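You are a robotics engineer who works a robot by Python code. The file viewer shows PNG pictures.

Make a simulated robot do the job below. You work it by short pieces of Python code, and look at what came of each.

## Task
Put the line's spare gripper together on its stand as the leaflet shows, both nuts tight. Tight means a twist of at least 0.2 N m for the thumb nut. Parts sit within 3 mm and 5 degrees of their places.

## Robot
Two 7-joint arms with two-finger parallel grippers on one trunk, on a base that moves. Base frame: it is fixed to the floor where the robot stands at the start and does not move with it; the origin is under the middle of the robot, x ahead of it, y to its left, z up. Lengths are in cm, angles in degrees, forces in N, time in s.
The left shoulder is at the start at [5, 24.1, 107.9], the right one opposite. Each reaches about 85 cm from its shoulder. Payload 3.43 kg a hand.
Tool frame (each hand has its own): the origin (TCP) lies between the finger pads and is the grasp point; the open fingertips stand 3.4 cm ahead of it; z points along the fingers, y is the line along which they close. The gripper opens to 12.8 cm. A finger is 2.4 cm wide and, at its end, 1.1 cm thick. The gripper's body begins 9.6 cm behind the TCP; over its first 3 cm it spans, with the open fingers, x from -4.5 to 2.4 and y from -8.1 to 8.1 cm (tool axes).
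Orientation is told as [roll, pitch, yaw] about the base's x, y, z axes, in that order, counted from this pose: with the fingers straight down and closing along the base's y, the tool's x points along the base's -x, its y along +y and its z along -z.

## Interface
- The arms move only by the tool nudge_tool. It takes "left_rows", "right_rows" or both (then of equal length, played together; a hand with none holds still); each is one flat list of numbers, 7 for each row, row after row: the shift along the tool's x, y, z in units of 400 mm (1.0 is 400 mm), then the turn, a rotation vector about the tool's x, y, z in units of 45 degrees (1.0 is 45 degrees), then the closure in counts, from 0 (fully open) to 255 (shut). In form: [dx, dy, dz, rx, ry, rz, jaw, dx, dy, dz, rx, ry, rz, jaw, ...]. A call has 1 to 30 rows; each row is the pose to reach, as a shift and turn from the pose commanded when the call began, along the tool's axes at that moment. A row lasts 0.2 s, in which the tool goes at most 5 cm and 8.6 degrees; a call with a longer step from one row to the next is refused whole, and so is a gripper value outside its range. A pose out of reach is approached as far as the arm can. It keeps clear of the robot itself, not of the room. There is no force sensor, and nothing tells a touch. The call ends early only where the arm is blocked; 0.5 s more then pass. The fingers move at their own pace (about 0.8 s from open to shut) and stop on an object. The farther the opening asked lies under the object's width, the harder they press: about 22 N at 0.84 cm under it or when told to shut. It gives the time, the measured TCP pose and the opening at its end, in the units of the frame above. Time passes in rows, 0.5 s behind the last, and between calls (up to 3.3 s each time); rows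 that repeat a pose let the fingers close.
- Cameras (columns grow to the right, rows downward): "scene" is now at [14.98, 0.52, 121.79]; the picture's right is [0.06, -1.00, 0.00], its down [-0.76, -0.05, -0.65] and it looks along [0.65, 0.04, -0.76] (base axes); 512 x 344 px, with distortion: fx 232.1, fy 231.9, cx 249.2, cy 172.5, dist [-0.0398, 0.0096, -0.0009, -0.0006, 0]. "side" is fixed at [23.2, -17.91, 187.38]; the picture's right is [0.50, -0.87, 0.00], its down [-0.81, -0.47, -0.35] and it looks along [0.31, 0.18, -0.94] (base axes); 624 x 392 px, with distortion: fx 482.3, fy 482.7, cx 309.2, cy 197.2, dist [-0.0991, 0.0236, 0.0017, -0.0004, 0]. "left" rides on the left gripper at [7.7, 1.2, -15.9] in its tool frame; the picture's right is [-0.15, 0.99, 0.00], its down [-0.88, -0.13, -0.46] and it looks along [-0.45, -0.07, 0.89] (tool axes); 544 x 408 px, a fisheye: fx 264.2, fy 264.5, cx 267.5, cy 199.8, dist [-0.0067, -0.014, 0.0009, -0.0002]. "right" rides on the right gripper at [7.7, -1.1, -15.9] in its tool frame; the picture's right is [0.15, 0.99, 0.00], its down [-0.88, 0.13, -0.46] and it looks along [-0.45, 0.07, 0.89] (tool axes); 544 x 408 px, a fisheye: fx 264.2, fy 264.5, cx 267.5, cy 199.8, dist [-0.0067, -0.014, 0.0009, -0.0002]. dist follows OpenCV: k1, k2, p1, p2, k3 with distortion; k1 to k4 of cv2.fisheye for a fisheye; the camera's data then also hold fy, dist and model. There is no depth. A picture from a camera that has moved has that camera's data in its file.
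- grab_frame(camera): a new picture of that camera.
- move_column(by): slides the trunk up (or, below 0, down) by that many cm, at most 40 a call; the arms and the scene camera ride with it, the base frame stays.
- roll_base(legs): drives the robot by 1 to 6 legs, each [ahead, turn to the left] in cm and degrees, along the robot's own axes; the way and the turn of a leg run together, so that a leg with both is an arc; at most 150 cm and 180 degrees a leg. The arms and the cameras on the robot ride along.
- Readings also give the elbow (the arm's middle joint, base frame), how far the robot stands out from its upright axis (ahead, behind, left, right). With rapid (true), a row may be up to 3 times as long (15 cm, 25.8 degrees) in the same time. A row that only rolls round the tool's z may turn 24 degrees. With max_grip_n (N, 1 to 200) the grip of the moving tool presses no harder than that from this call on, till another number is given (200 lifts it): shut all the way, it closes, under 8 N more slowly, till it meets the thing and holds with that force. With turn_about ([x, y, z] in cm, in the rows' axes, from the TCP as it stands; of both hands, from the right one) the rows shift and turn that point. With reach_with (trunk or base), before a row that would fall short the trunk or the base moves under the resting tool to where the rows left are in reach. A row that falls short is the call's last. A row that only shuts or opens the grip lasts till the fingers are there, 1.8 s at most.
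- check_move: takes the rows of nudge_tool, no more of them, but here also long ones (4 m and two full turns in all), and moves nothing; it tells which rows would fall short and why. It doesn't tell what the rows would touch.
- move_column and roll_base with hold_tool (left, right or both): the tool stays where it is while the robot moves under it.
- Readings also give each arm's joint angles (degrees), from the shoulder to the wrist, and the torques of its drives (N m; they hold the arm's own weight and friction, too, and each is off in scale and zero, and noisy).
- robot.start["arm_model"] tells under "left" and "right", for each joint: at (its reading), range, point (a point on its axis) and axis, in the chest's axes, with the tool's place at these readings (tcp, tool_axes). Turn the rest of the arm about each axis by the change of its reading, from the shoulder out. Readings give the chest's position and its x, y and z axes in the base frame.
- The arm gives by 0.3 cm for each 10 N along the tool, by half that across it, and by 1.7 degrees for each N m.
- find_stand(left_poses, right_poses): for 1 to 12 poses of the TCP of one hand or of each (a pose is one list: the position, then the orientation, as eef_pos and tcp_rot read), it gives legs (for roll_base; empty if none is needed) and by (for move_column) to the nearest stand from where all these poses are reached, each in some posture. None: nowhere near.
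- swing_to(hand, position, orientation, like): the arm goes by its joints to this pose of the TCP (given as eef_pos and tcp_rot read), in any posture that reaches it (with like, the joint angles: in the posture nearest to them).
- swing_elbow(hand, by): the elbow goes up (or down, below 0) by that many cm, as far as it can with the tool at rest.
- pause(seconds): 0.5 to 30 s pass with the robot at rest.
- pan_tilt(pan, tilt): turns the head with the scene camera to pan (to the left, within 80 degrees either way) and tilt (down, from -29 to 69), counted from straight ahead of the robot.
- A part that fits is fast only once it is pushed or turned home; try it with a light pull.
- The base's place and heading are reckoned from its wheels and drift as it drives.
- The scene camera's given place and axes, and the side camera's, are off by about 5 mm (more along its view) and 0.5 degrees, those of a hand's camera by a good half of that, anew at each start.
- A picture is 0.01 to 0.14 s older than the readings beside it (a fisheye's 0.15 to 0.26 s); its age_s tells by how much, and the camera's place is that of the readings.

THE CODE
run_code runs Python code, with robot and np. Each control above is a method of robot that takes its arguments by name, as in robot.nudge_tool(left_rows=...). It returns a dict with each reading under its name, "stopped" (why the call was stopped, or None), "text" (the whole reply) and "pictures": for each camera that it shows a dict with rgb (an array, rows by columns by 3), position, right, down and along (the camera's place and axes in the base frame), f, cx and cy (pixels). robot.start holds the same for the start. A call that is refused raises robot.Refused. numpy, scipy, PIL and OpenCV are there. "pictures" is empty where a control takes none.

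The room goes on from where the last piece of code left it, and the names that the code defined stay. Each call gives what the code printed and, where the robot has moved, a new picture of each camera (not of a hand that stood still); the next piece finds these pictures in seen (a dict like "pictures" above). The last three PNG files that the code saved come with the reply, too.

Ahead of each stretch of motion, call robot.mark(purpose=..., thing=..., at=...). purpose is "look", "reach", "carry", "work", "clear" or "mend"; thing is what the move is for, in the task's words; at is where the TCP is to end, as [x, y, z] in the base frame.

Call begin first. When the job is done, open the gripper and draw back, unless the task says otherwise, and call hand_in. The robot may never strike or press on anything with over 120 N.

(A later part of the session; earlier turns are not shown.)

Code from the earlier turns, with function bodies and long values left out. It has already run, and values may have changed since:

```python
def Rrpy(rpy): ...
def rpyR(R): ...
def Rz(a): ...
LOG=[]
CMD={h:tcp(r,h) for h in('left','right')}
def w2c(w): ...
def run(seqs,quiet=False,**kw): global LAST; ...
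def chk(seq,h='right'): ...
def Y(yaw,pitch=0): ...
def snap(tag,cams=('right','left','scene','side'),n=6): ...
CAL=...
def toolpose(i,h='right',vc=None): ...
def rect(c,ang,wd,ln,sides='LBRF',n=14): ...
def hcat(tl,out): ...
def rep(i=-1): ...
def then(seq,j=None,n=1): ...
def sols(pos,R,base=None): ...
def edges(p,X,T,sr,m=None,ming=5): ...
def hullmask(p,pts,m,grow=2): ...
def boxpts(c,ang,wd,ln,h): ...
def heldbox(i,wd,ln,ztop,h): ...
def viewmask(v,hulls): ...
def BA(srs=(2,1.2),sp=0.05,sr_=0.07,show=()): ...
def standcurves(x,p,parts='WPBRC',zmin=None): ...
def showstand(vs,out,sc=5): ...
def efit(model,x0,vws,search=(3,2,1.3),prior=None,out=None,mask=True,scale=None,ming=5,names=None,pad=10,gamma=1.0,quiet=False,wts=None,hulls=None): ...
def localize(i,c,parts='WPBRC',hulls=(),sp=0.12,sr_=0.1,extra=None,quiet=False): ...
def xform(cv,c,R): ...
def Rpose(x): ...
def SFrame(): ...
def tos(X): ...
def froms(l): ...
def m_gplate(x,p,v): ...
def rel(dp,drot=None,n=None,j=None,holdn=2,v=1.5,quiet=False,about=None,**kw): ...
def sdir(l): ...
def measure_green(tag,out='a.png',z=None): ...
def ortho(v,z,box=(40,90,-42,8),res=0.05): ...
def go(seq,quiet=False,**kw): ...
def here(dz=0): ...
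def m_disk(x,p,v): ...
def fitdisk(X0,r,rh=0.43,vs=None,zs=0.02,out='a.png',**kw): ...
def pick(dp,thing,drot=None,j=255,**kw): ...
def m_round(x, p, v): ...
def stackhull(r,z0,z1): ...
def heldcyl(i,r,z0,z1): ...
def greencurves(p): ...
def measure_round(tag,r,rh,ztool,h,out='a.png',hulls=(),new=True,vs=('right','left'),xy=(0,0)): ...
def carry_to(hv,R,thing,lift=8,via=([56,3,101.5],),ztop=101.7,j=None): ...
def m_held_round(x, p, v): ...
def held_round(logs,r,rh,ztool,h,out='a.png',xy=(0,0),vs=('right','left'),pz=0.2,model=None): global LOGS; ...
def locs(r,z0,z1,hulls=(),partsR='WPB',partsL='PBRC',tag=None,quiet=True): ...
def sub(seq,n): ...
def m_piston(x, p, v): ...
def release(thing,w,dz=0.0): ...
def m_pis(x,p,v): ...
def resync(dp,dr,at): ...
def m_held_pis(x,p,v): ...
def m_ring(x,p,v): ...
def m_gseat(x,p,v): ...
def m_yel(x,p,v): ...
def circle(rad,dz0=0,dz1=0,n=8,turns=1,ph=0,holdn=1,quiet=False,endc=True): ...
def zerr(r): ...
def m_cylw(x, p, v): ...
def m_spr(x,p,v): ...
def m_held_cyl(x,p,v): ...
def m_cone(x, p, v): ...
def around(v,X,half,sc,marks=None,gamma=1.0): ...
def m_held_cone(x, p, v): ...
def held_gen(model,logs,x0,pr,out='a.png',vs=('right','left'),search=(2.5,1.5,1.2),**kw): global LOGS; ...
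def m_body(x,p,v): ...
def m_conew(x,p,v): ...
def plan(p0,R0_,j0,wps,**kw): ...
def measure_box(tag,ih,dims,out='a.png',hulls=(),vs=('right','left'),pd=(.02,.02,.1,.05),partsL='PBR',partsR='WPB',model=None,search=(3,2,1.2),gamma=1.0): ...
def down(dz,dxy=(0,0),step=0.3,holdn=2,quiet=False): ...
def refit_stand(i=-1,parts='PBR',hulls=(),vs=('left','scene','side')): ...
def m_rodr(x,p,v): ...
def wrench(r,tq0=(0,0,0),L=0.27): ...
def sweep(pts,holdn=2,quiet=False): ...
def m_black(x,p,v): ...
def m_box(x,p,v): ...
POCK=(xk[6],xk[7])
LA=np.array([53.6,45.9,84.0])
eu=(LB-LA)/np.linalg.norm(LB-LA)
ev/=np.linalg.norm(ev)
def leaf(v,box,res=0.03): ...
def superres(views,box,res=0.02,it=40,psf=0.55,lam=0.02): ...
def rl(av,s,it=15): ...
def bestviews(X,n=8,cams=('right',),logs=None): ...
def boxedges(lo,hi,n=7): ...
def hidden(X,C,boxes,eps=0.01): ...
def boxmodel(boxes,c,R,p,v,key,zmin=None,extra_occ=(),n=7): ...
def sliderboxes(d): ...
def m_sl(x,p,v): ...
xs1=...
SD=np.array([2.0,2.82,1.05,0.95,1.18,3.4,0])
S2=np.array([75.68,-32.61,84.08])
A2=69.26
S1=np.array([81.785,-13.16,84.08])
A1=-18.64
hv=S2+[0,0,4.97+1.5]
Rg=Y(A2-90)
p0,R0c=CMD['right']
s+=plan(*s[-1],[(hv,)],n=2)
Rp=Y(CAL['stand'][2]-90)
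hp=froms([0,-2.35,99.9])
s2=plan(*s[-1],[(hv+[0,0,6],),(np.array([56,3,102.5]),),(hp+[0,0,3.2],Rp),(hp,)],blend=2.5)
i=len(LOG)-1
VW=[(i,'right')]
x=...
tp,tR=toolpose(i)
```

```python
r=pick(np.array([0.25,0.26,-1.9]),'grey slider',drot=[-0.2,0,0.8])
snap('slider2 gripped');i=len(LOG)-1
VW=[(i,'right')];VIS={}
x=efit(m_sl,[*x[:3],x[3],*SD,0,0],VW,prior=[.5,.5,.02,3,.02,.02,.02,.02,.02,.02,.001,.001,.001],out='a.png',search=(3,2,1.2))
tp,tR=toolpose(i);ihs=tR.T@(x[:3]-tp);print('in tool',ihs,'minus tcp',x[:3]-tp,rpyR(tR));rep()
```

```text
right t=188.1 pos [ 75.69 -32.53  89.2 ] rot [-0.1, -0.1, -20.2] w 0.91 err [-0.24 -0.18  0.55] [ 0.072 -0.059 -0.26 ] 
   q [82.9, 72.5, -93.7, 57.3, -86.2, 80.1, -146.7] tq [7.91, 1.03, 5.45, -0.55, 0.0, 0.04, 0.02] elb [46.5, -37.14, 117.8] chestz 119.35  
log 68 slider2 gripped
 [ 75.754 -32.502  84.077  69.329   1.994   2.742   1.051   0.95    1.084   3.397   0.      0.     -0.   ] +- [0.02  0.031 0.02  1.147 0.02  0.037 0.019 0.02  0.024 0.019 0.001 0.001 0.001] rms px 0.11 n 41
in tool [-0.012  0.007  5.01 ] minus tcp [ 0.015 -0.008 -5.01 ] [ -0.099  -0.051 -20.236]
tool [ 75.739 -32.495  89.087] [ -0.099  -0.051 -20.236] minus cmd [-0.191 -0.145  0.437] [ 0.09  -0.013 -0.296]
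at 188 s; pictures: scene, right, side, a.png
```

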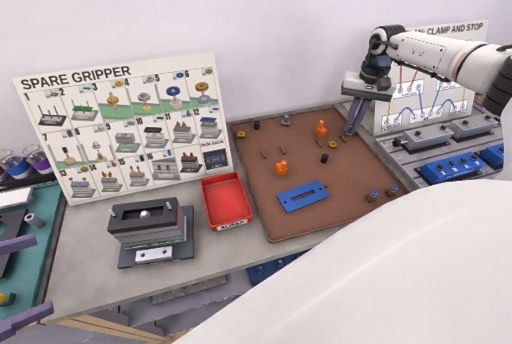

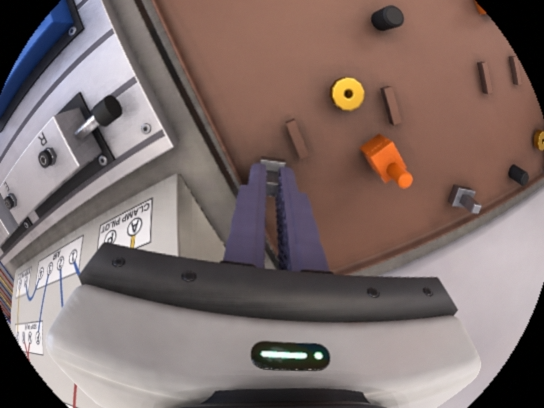

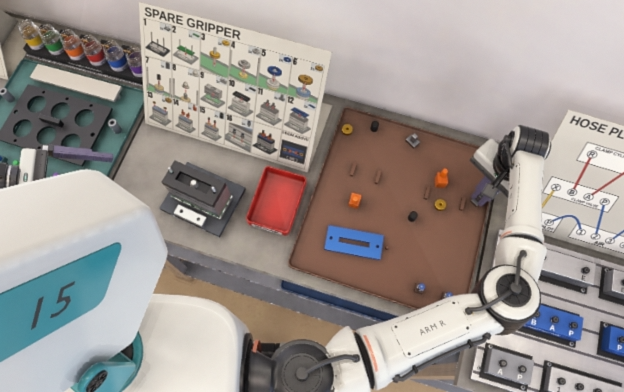

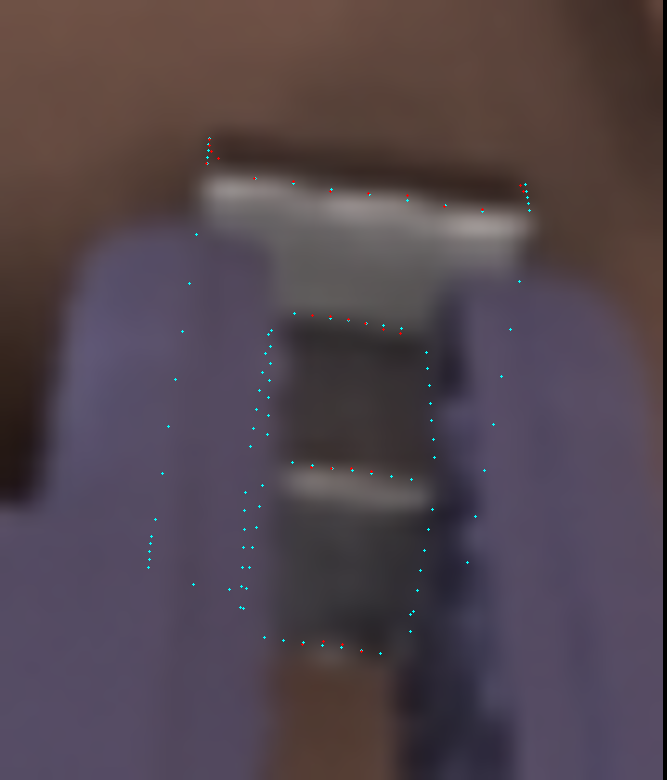

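```python
hp=froms([-0.12,-2.35,99.7])
r=carry_to(hp,Rrpy([0.3,-0.2,CAL['stand'][2]-90]),'grey slider',lift=7,via=([56,3,102.6],),ztop=102.4)
snap('slider2 over pocket');i=len(LOG)-1
X=toolpose(i)[0]+[0,0,-4.5]
hcat([around((i,'right'),X,70,5,gamma=0.7),around((i,'left'),X,70,5,gamma=0.7)],'a.png');rep()
```

```text
right t=194.2 pos [ 45.1   19.83 100.  ] rot [0.4, -0.1, -85.2] w 0.91 err [ 0.06  -0.088  0.3  ] [ 0.108 -0.091 -0.023] 
   q [101.3, 17.3, -95.1, 97.7, -79.9, 87.2, 13.2] tq [11.22, 0.69, 7.03, -1.21, -0.03, 0.05, 0.0] elb [52.43, -9.41, 124.85] chestz 119.0  
log 69 slider2 over pocket
tool [45.175 19.819 99.914] [  0.388  -0.166 -85.151] minus cmd [ 0.135 -0.1    0.214] [ 0.041 -0.085  0.026]
at 194 s; pictures: scene, right, side, a.png
```

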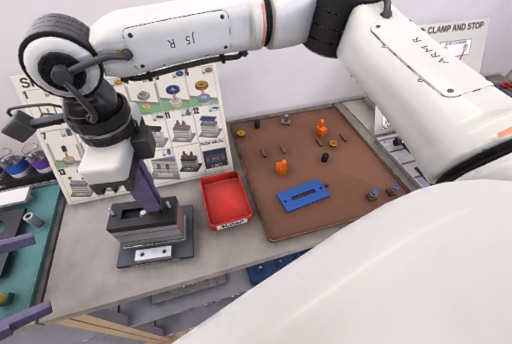

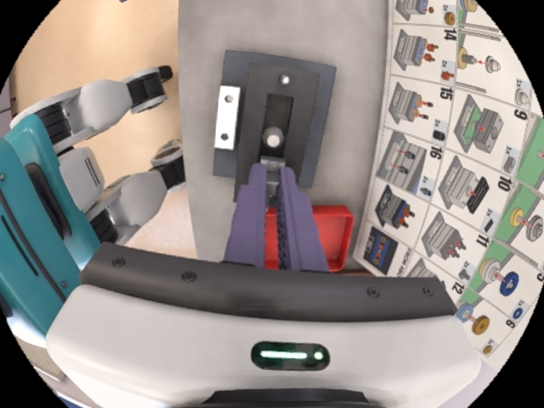

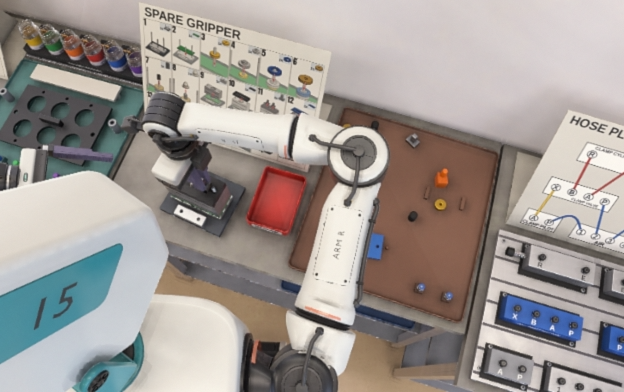

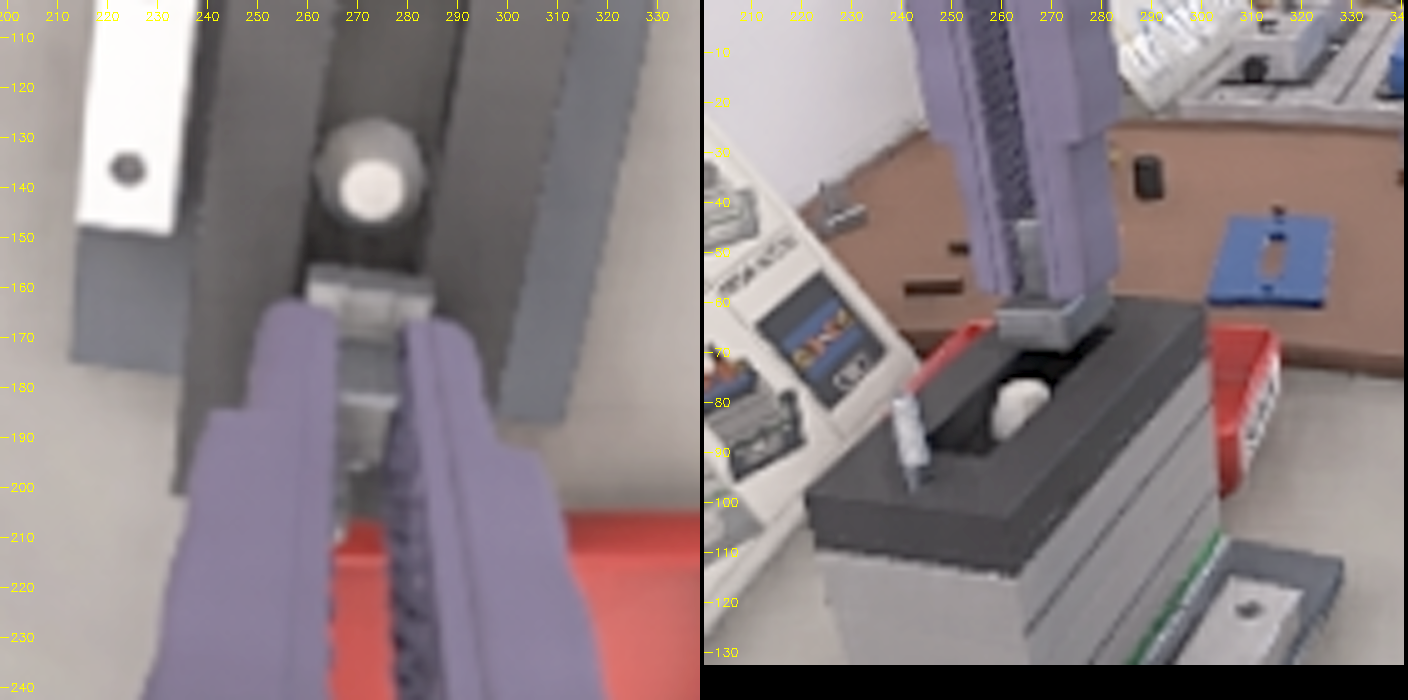

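```python
KT=94.40
def stackh(zt=KT): return [boxpts(froms([0,0,zt]),CAL['stand'][2],5.7,12.5,zt-86.1)]
def loc2(i,extra=(),zt=KT):
    hb=stackh(zt)+list(extra);localize(i,'right','PB',hb,quiet=True);localize(i,'left','PB',hb,quiet=True)
def m_guide(x,p,v):
    cv=rect([0,0,0],0,5.57,12.37,'LBRF',n=20)+rect([0,0,0],0,x[4],x[5],'LBRF' ,n=20)
    return xform(cv,froms(x[:3]),SFrame()[1]@Rz(x[3]))
def m_slst(x,p,v): return boxmodel(sliderboxes(SD),froms(x[:3]),SFrame()[1]@Rpose(x),p,v,'slst',n=9)
def meas_slider(tag,ih,hulls=()):
    global VIS
    if tag: snap(tag)
    i=len(LOG)-1;tp,tR=toolpose(i);c=tp+tR@ih
    hs=[[c+sdir([a*1.05,b*1.45,z]) for a in(1,-1) for b in(1,-1) for z in(0,1.1)]]
    loc2(i,hs);tp,tR=toolpose(i);c=tos(tp+tR@ih)
    rods=[[froms([a*.33,s*5.18+b*.33,z]) for a in(1,-1) for b in(1,-1) for z in(KT,96.7)] for s in(1,-1)]+[stackhull(0.7,93.6,94.3)]
    G=efit(m_guide,[0,0,KT,0,*POCK],[(i,'right'),(i,'left')],prior=[.2,.2,.1,1,.05,.05],hulls=hs+rods+list(hulls),out='b.png',gamma=0.6,ming=2.5,quiet=True,search=(2.5,1.5,1.2))
    VIS={};a=rpyR(tR)[2]+90-CAL['stand'][2]
    X=efit(m_slst,[*c,a,0,0],[(i,'right'),(i,'left')],prior=[.2,.2,.2,.7,1,1],out='a.png',gamma=0.7,quiet=True,search=(2.5,1.5,1.2),hulls=list(hulls))
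    print('guide',G,'\nslider',X,'pred',c,a,'\nrel',X[:4]-G[:4],'in tool',tR.T@(froms(X[:3])-tp),'cmd',tos(LOG[i]['cmd'][0]));return G,X
G,X=meas_slider(None,ihs)
```

```text
guide [-0.021  0.007 94.402 -0.55   2.134  7.782] 
slider [ 0.124 -2.619 94.947 -0.111 -0.442 -0.245] pred [ 0.114 -2.56  94.952] 0.09192027804644542 
rel [ 0.144 -2.626  0.546  0.439] in tool [-0.07   0.016  5.015] cmd [-0.12 -2.35 99.7 ]
at 194 s; pictures: b.png, a.png
```

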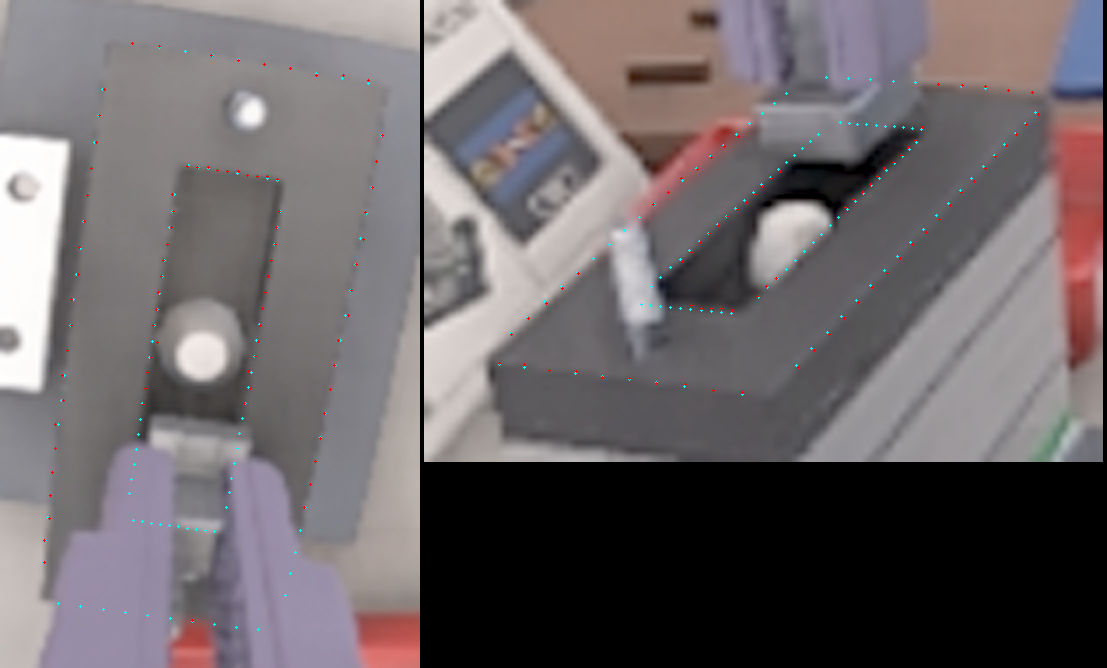

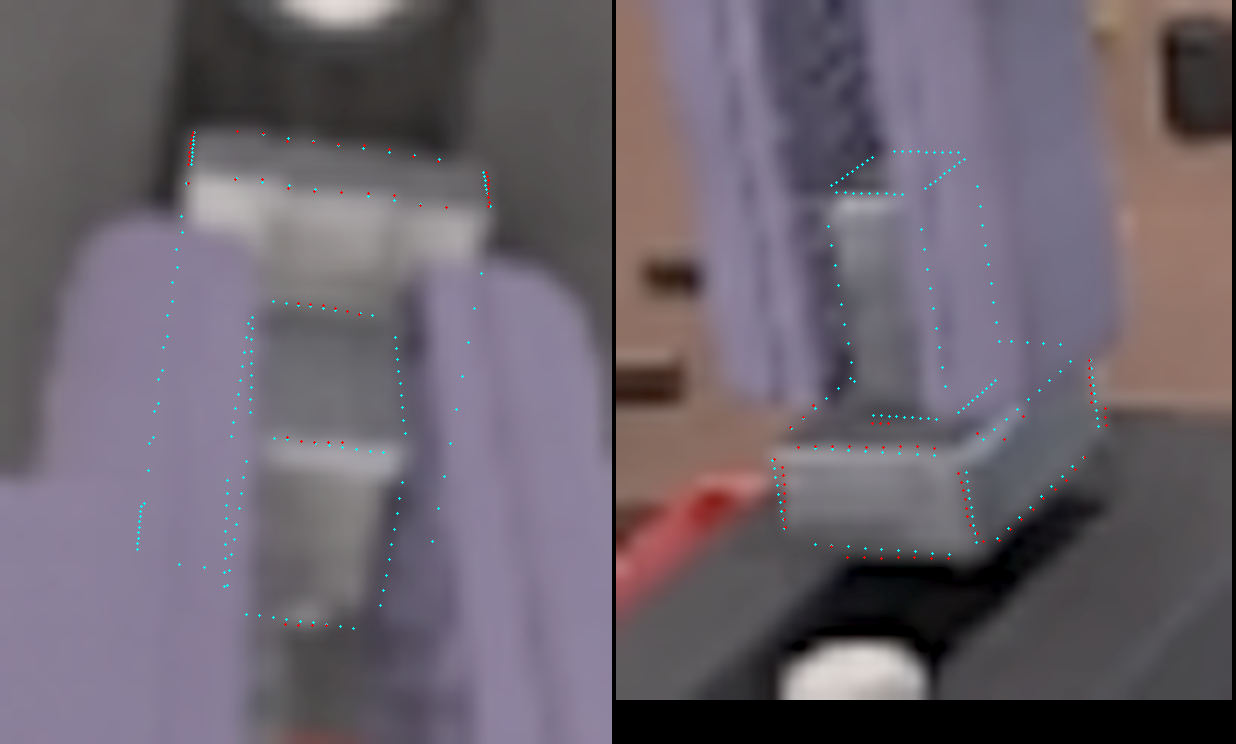

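```python
r=rel(sdir([-0.14,0.24,-0.35]),drot=[0,0,-0.35],n=2)
ihs=np.array([-0.05,0.01,5.01])
G,X=meas_slider('slider2 at pocket',ihs)
```

```text
right t=195.1 pos [44.99 20.13 99.62] rot [0.4, -0.1, -85.6] w 0.91 err [ 0.11  -0.016  0.27 ] [ 0.107 -0.092 -0.073] 
   q [101.0, 16.6, -95.2, 97.2, -80.1, 86.9, 14.0] tq [10.97, 0.75, 6.76, -0.89, -0.04, -0.02, 0.03] elb [52.18, -9.37, 124.74] chestz 119.0  
log 70 slider2 at pocket
guide [-0.033 -0.024 94.4   -0.508  2.151  7.876] 
slider [-0.072 -2.247 94.726 -1.239 -0.786 -0.017] pred [-0.06  -2.232 94.69 ] -0.36991851208729454 
rel [-0.038 -2.223  0.327 -0.731] in tool [-0.065 -0.001  4.973] cmd [-0.26 -2.11 99.35]
at 195 s; pictures: scene, right, side, b.png, a.png
```

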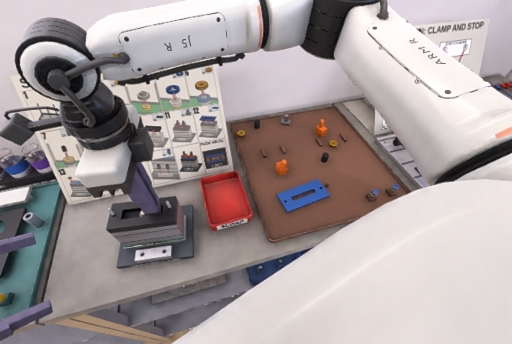

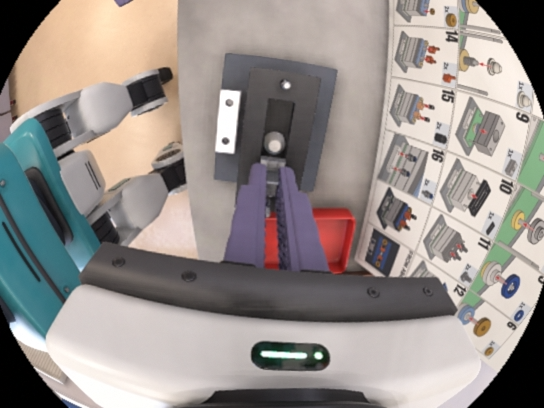

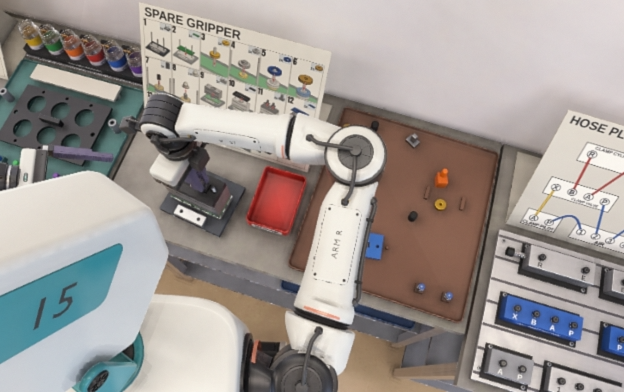

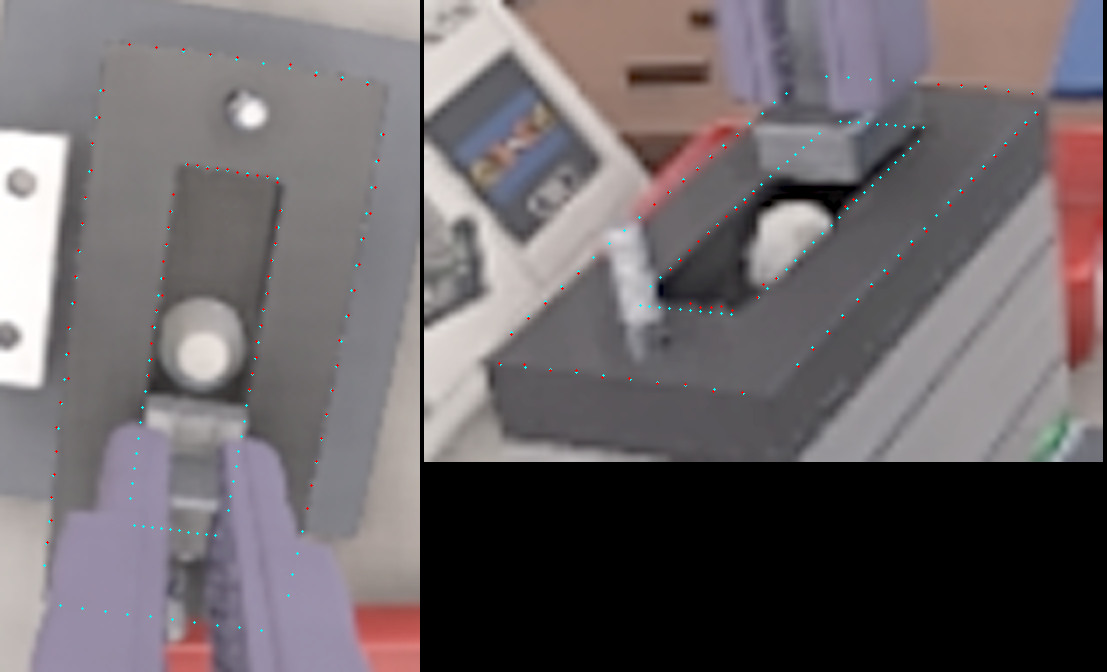

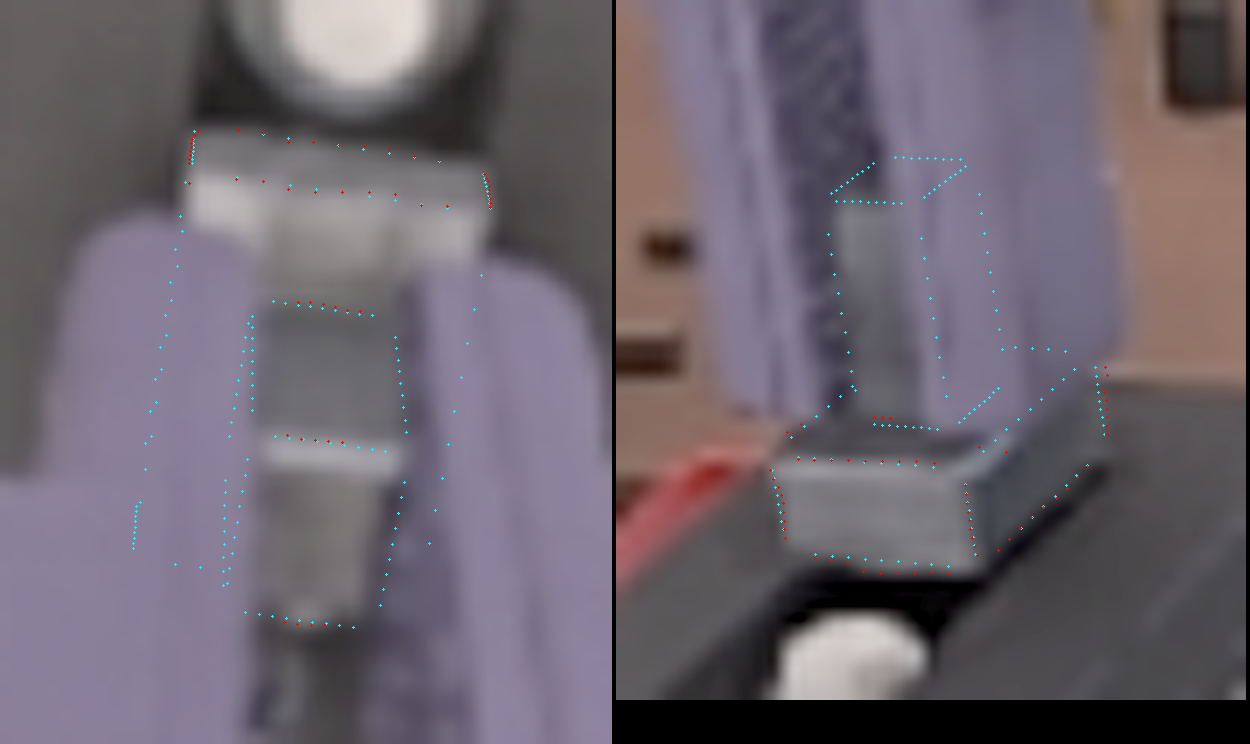

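```python
resync(sdir([0.01,-0.05,0]),[0,0,0.1],here(-5))
r=down(0.75,step=0.25);e=zerr(r);print(e)
if e<0.48:
    resync(sdir([0,-0.04,0]),[0,0,0],here(-5))
    r=down(0.75,step=0.25);print(zerr(r))
G,X=meas_slider('slider2 in pocket',ihs)
```

```text
right t=196.2 pos [45.04 20.12 98.89] rot [0.4, -0.1, -85.6] w 0.91 err [0.146 0.023 0.29 ] [ 0.108 -0.092 -0.173] 
   q [100.4, 16.5, -95.7, 97.4, -80.8, 86.3, 14.1] tq [11.23, 0.72, 7.01, -0.88, 0.09, 0.01, 0.01] elb [52.32, -9.02, 124.07] chestz 119.0  
0.28999999999999204
right t=197.3 pos [44.9  19.87 98.34] rot [0.4, -0.2, -85.7] w 0.91 err [ 0.002 -0.187  0.49 ] [ 0.008 -0.1   -0.273] 
   q [99.8, 16.7, -96.2, 97.6, -81.5, 85.7, 14.2] tq [10.82, -0.31, 6.6, -1.07, -0.01, -0.09, 0.0] elb [52.18, -9.16, 123.64] chestz 119.0  
0.4899999999999949
log 71 slider2 in pocket
guide [-0.025  0.015 94.409 -0.259  2.144  7.765] 
slider [-0.014 -2.311 93.451 -0.104 -1.317 -3.42 ] pred [-0.063 -2.301 93.326] -0.38937287382464003 
rel [ 0.012 -2.327 -0.958  0.155] in tool [-0.061  0.061  4.885] cmd [-0.25 -2.2  97.85]
at 197 s; pictures: scene, right, side, b.png, a.png
```

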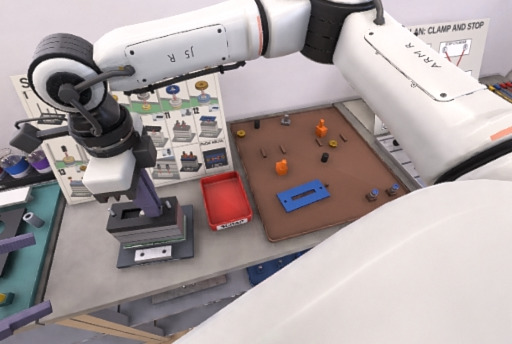

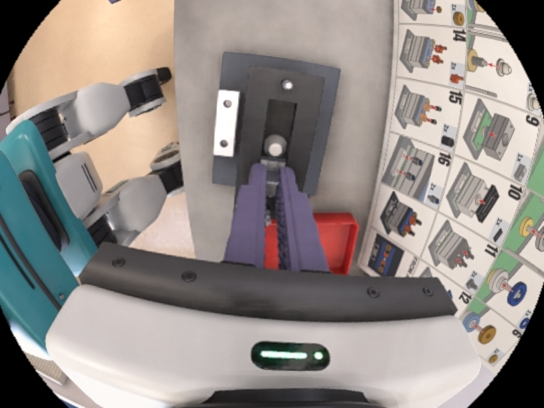

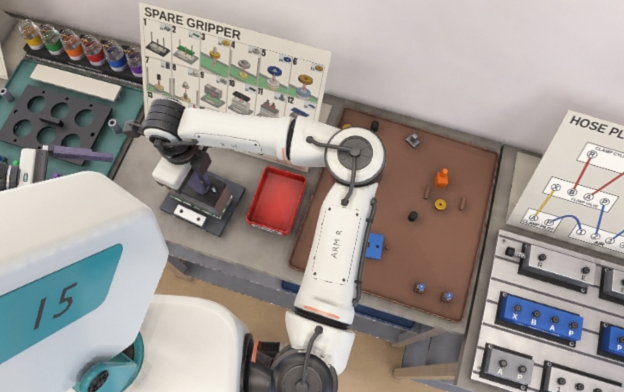

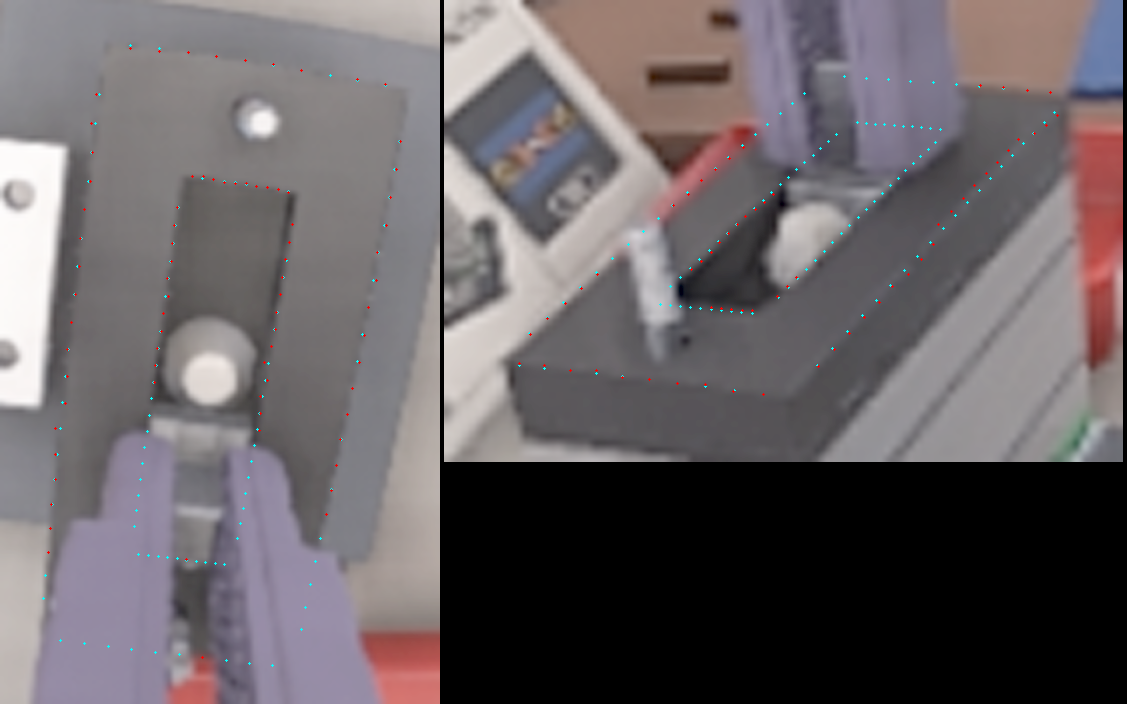

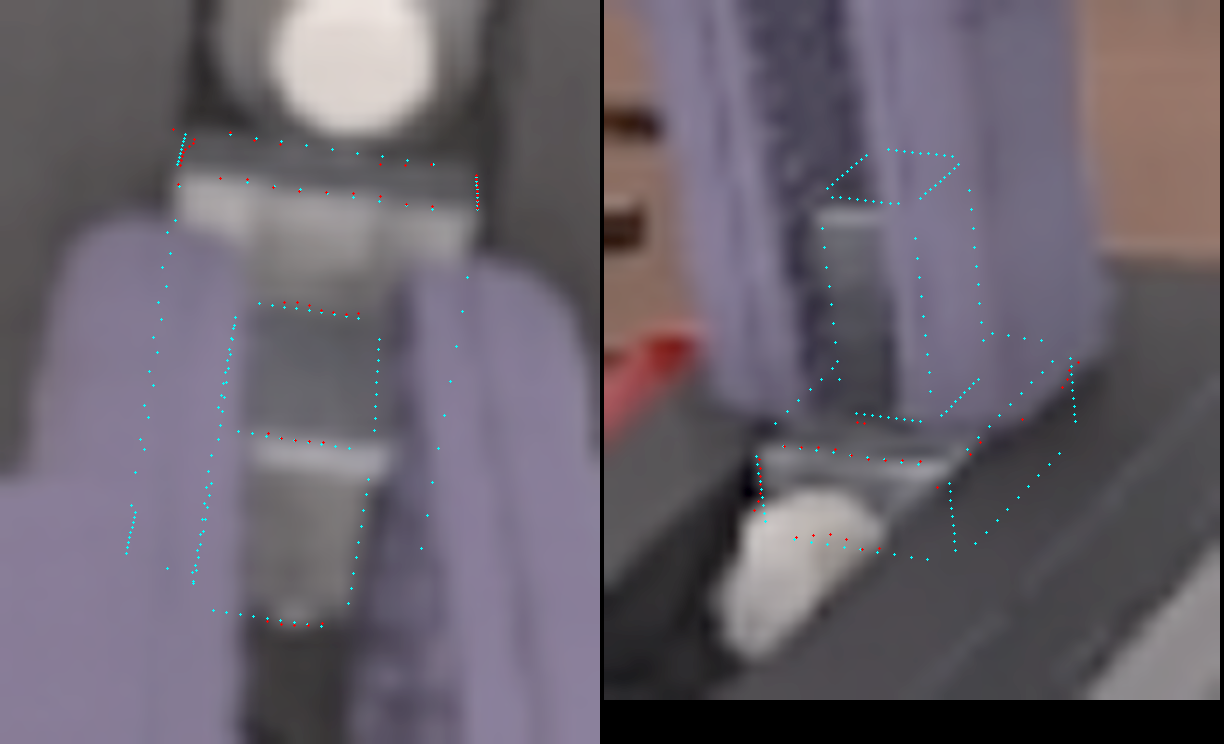

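```python
n_=np.array([np.cos(np.radians(12.4)),np.sin(np.radians(12.4)),0])
def handpts(p,R,w=3.6):
    pts=[[x,y,z] for x in(-4.5,2.4) for y in(-6.3,6.3) for z in(-9.6,-14)]+[[x,y,z] for x in(4,10.2) for y in(-4,2.5) for z in(-14,-21)]+[[5*np.cos(a),5*np.sin(a),z] for a in np.arange(0,6.28,0.5) for z in(-18,-30)]+[[x,s*(w/2+1.7),z] for x in(-1.2,1.2) for s in(1,-1) for z in(0,-9)]
    return p+np.array(pts)@R.T
Rg=Y(A1-90,10);print('tool z',Rg[:,2],'tool x',Rg[:,0])
gp=np.array([S1[0],S1[1],86.5])-Rg@[0,0,2.64];print(gp,'wall',(handpts(gp,Rg)@n_).max())
hv=gp+[0.15,0.1,1.5]
p0,R0c=CMD['right']
s=plan(p0+[0,0,0.2],R0c,w2c(3.2),[(np.array([p0[0],p0[1],102.3]),),(np.array([56,3,101.8]),),(hv+[-1.0,0.2,5],Rg),(hv+[0,0,0.7],)],blend=2.5)
s+=plan(*s[-1],[(hv,)],n=2)
print(max((handpts(a,b)@n_).max() for a,b,c in s))
Rp=Y(CAL['stand'][2]-90,10);hp=froms([0,2.35,97.6])-Rp@[0,0,2.64]
s2=plan(*s[-1],[(hv+[0,0,6],),(np.array([56,3,102.6]),),(hp+[0,0,3.2],Rp),(hp,)],blend=2.5)
print(len(s),len(s2));c=chk(sub(s,15)+sub(s2,15))
```

```text
tool z [ 0.056  0.165 -0.985] tool x [0.315 0.933 0.174]
[ 81.638 -13.594  89.1  ] wall 82.88289743099843
83.05087180546526
21 20
30 rows: every row is in reach
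at 197 s; pictures: scene, side
```

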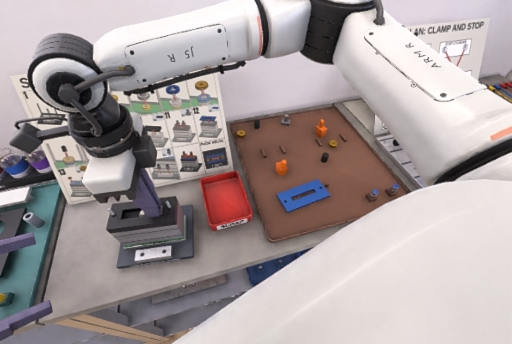

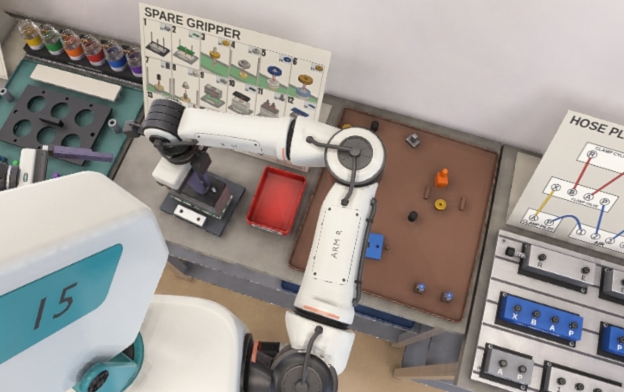

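```python
en=np.cross(eu,ev);en*=np.sign(-en[0])
def leafclear(seq,w=3.6):
    best=99
    for a,b,c in seq:
        Q=handpts(a,b,w)-LA;u=Q@eu;v=Q@ev;d=Q@en
        du=np.maximum(0,np.maximum(-u,u-41.6));dv=np.maximum(0,np.maximum(-v,v-33.5));best=min(best,np.sqrt(du**2+dv**2+np.maximum(d,0)**2).min())
    return best
print('leaflet',leafclear(s),leafclear(s2))
assert leafclear(s)>2
release('grey slider',3.2,dz=0.2)
robot.mark(purpose="reach",thing="grey slider",at=list(hv))
r=go(then(s,n=2))
snap('over slider1');i=len(LOG)-1
VW=[(i,'right')];VIS={}
x=efit(m_sl,[*S1,A1,*SD,0,0],VW,prior=[.5,.5,.02,3,.02,.02,.02,.005,.02,.02,.001,.001,.001],out='a.png',search=(4,2.5,1.2))
tp,tR=toolpose(i);gp=x[:3]+[0,0,2.42]-tR@[0,0,2.64];print('move',gp-tp,rpyR(tR),x[3]-90);rep()
```

```text
leaflet 7.848965399283636 9.27514574040111
right t=202.9 pos [ 81.66 -13.64  91.19] rot [0.5, 9.9, -108.9] w 3.22 err [-0.128 -0.146  0.59 ] [-0.253 -0.434 -0.346] 
   q [86.1, 52.0, -93.5, 47.0, -79.9, 76.6, -49.0] tq [11.56, 0.32, 4.93, -0.43, 0.08, -0.16, 0.03] elb [51.96, -27.43, 117.73] chestz 119.24  
log 72 over slider1
 [ 81.729 -13.062  84.08  -18.166   1.951   2.76    1.049   0.952   1.231   4.128   0.     -0.      0.   ] +- [0.006 0.01  0.02  0.394 0.017 0.018 0.02  0.005 0.015 0.053 0.001 0.001 0.001] rms px 0.24 n 114
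move [-0.112  0.224 -2.078] [   0.383    9.977 -108.921] -108.1660715656806
tool [ 81.677 -13.712  91.178] [   0.383    9.977 -108.921] minus cmd [-0.112 -0.218  0.578] [-0.143 -0.35  -0.347]
at 203 s; pictures: scene, right, side, a.png
```

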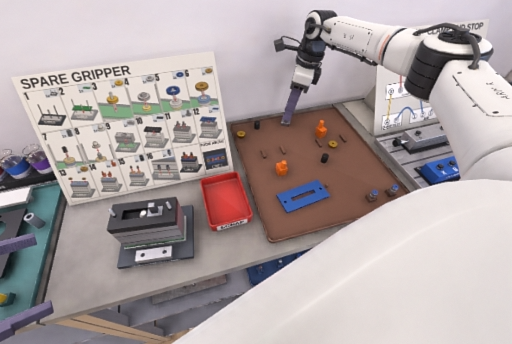

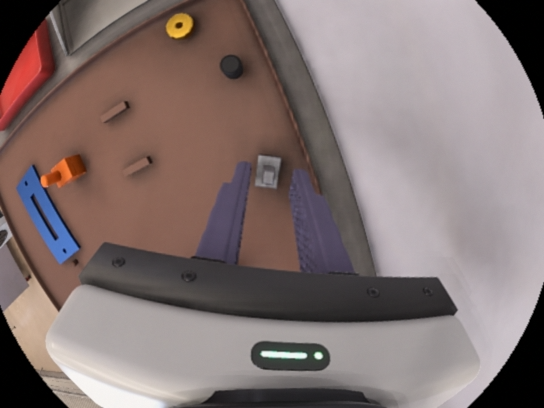

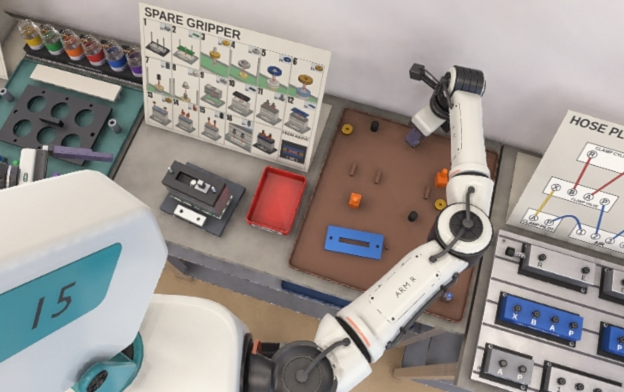

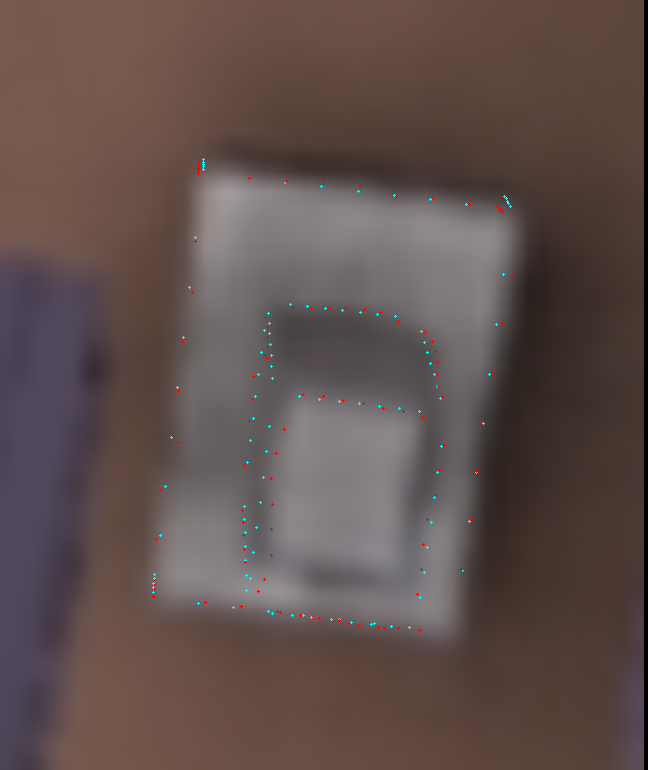

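```python
r=pick(np.array([-0.09,0.19,-2.05]),'grey slider',drot=[0.1,0.3,0.6])
snap('slider1 gripped');i=len(LOG)-1
VW=[(i,'right')];VIS={}
x=efit(m_sl,[*x[:3],x[3],*SD,0,0],VW,prior=[.5,.5,.02,3,.005,.005,.005,.005,.005,.005,.001,.001,.001],out='a.png',search=(3,2,1.2))
tp,tR=toolpose(i);ihs=tR.T@(x[:3]-tp);print('in tool',ihs,'minus tcp',x[:3]-tp,rpyR(tR));rep()
```

```text
right t=204.7 pos [ 81.63 -13.48  88.98] rot [-0.1, 9.7, -108.5] w 1.92 err [-0.068 -0.176  0.43 ] [-0.354 -0.113 -0.442] 
   q [83.6, 50.7, -93.3, 45.1, -79.3, 75.0, -50.5] tq [11.48, 0.87, 4.68, -0.24, 0.13, -0.1, 0.07] elb [51.9, -27.0, 117.02] chestz 119.24  
log 73 slider1 gripped
 [ 81.693 -13.1    84.078 -16.151   2.      2.819   1.049   0.921   1.317   3.401  -0.     -0.     -0.   ] +- [0.009 0.009 0.02  0.834 0.005 0.005 0.005 0.016 0.018 0.005 0.001 0.001 0.001] rms px 0.30 n 70
in tool [-0.447 -0.069  4.909] minus tcp [ 0.049  0.398 -4.913] [  -0.125    9.777 -108.49 ]
tool [ 81.644 -13.498  88.991] [  -0.125    9.777 -108.49 ] minus cmd [-0.055 -0.194  0.441] [-0.272 -0.113 -0.428]
at 205 s; pictures: scene, right, side, a.png
```

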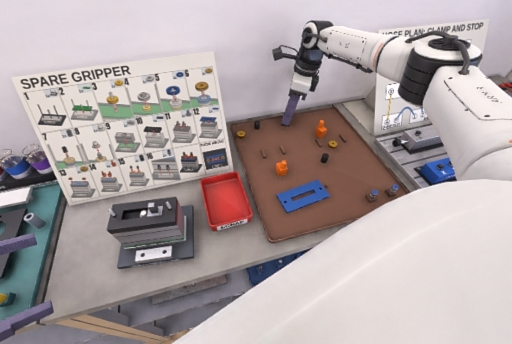

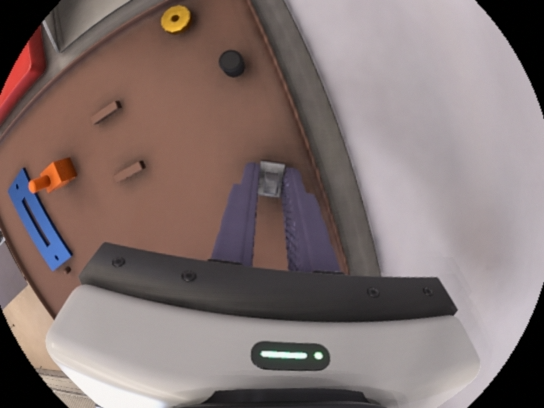

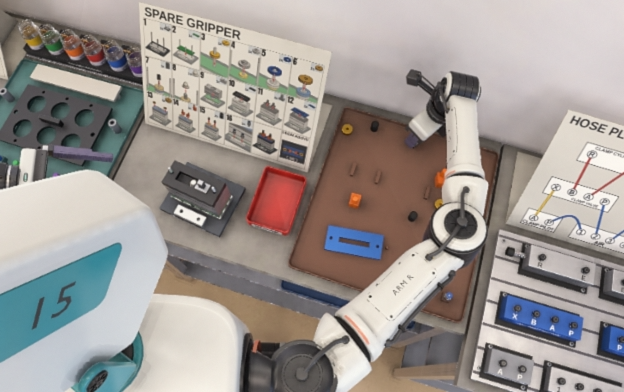

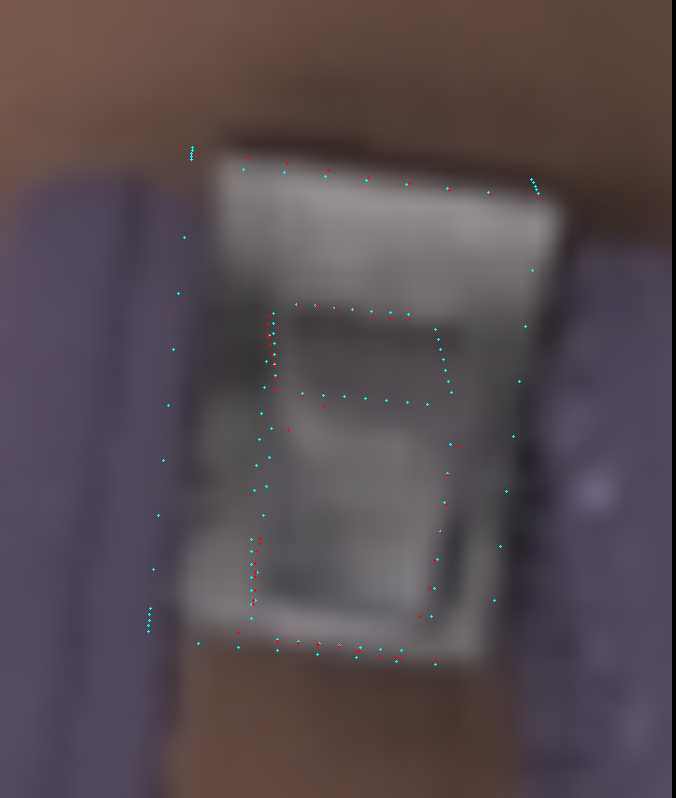

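```python
p,R=CMD['right'];robot.mark(purpose="mend",thing="grey slider",at=list(p+[0,0,0.9]))
r=run({'right':[(p,R,w2c(2.7))]},quiet=True)
q=p+[0,0,0.5]
r=run({'right':[(q,R,w2c(2.7)),(q,R,w2c(2.7)),(q,R,255)]})
snap('slider1 regripped');i=len(LOG)-1
VW=[(i,'right')];VIS={}
x=efit(m_sl,[*x[:3],-18.4,*SD,0,0],VW,prior=[.5,.5,.02,1,.005,.005,.005,.005,.005,.005,.001,.001,.001],out='a.png',search=(3,2,1.2))
tp,tR=toolpose(i);ihs=tR.T@(x[:3]-tp);print('in tool',ihs,'minus tcp',x[:3]-tp,rpyR(tR));rep()
```

```text
right t=206.8 pos [ 81.64 -13.56  89.57] rot [-0.2, 10.0, -108.4] w 0.92 err [-0.058 -0.256  0.52 ] [-0.038 -0.113 -0.325] 
   q [84.1, 51.1, -93.1, 45.5, -79.3, 75.4, -50.3] tq [11.58, 0.84, 4.87, -0.54, 0.11, -0.1, 0.0] elb [52.14, -27.02, 116.66] chestz 119.24  
log 74 slider1 regripped
 [ 81.408 -13.013  84.074 -18.123   2.      2.818   1.05    0.95    1.18    3.4     0.     -0.      0.   ] +- [0.031 0.017 0.021 0.873 0.005 0.006 0.005 0.005 0.005 0.005 0.001 0.001 0.001] rms px 0.12 n 28
in tool [-0.569 -0.405  5.423] minus tcp [-0.273  0.505 -5.437] [  -0.151   10.118 -108.491]
tool [ 81.682 -13.519  89.511] [  -0.151   10.118 -108.491] minus cmd [-0.017 -0.214  0.462] [ 0.06  -0.196 -0.425]
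at 207 s; pictures: scene, right, side, a.png
```

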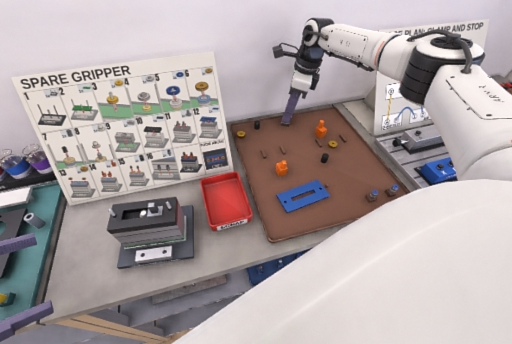

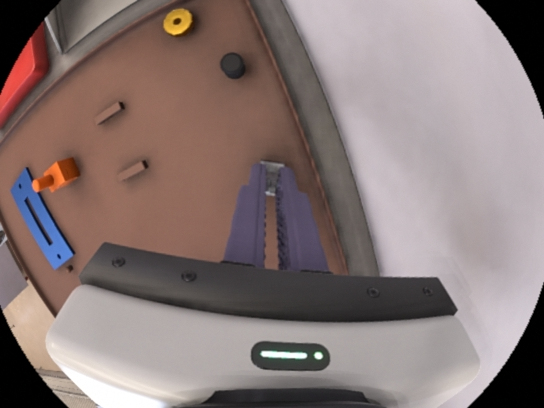

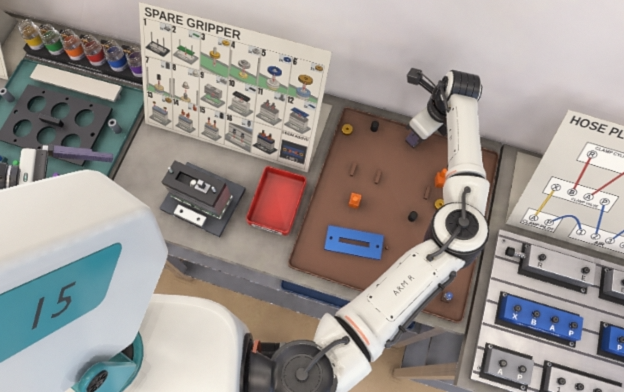

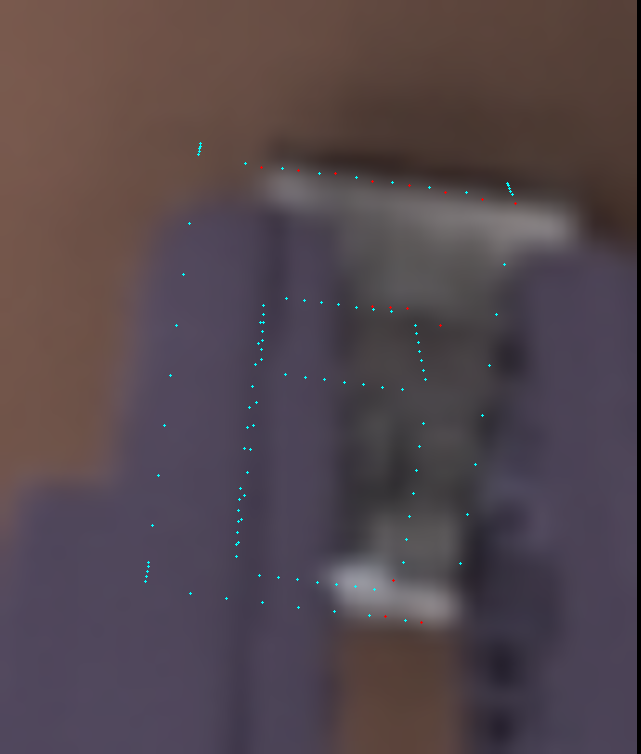

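```python
ihs=np.array([-0.57,0.0,5.40])
Rp=Rrpy([0.3,9.95,CAL['stand'][2]-90-0.3])
hp=froms([-0.2,2.45,KT+0.45])-Rp@ihs;print(tos(hp))
r=carry_to(hp,Rp,'grey slider',lift=7,via=([56,3,103.2],),ztop=102.8)
post_r=[froms([a*.55,-2.33+b*.65,z]) for a in(1,-1) for b in(1,-1) for z in(KT,96.8)]
base_r=[froms([a*1.1,-2.33+b*1.5,z]) for a in(1,-1) for b in(1,-1) for z in(KT-.1,KT+.05)]
G,X=meas_slider('slider1 over pocket',ihs);rep()
```

```text
[ -0.23    2.079 100.267]
right t=211.7 pos [ 44.53  24.31 100.57] rot [0.4, 9.8, -86.1] w 0.92 err [-0.028 -0.012  0.303] [-0.142 -0.109 -0.641] 
   q [99.8, 16.3, -93.2, 96.9, -83.6, 79.1, 15.0] tq [11.41, 0.35, 7.13, -1.09, -0.05, -0.16, 0.0] elb [52.55, -8.86, 124.39] chestz 119.21  
log 75 slider1 over pocket
guide [-0.079  0.19  94.444 -0.717  2.077  7.442] 
slider [-0.033  2.39  95.205 -2.151 -0.99  -2.979] pred [-0.082  2.387 95.179] -0.754062409447001 
rel [ 0.046  2.199  0.761 -1.434] in tool [-0.562  0.05   5.375] cmd [ -0.23    2.079 100.267]
tool [ 44.662  24.281 100.597] [  0.45    9.81  -85.931] minus cmd [ 0.105 -0.041  0.329] [-0.128 -0.158 -0.48 ]
at 212 s; pictures: scene, right, side, b.png, a.png
```

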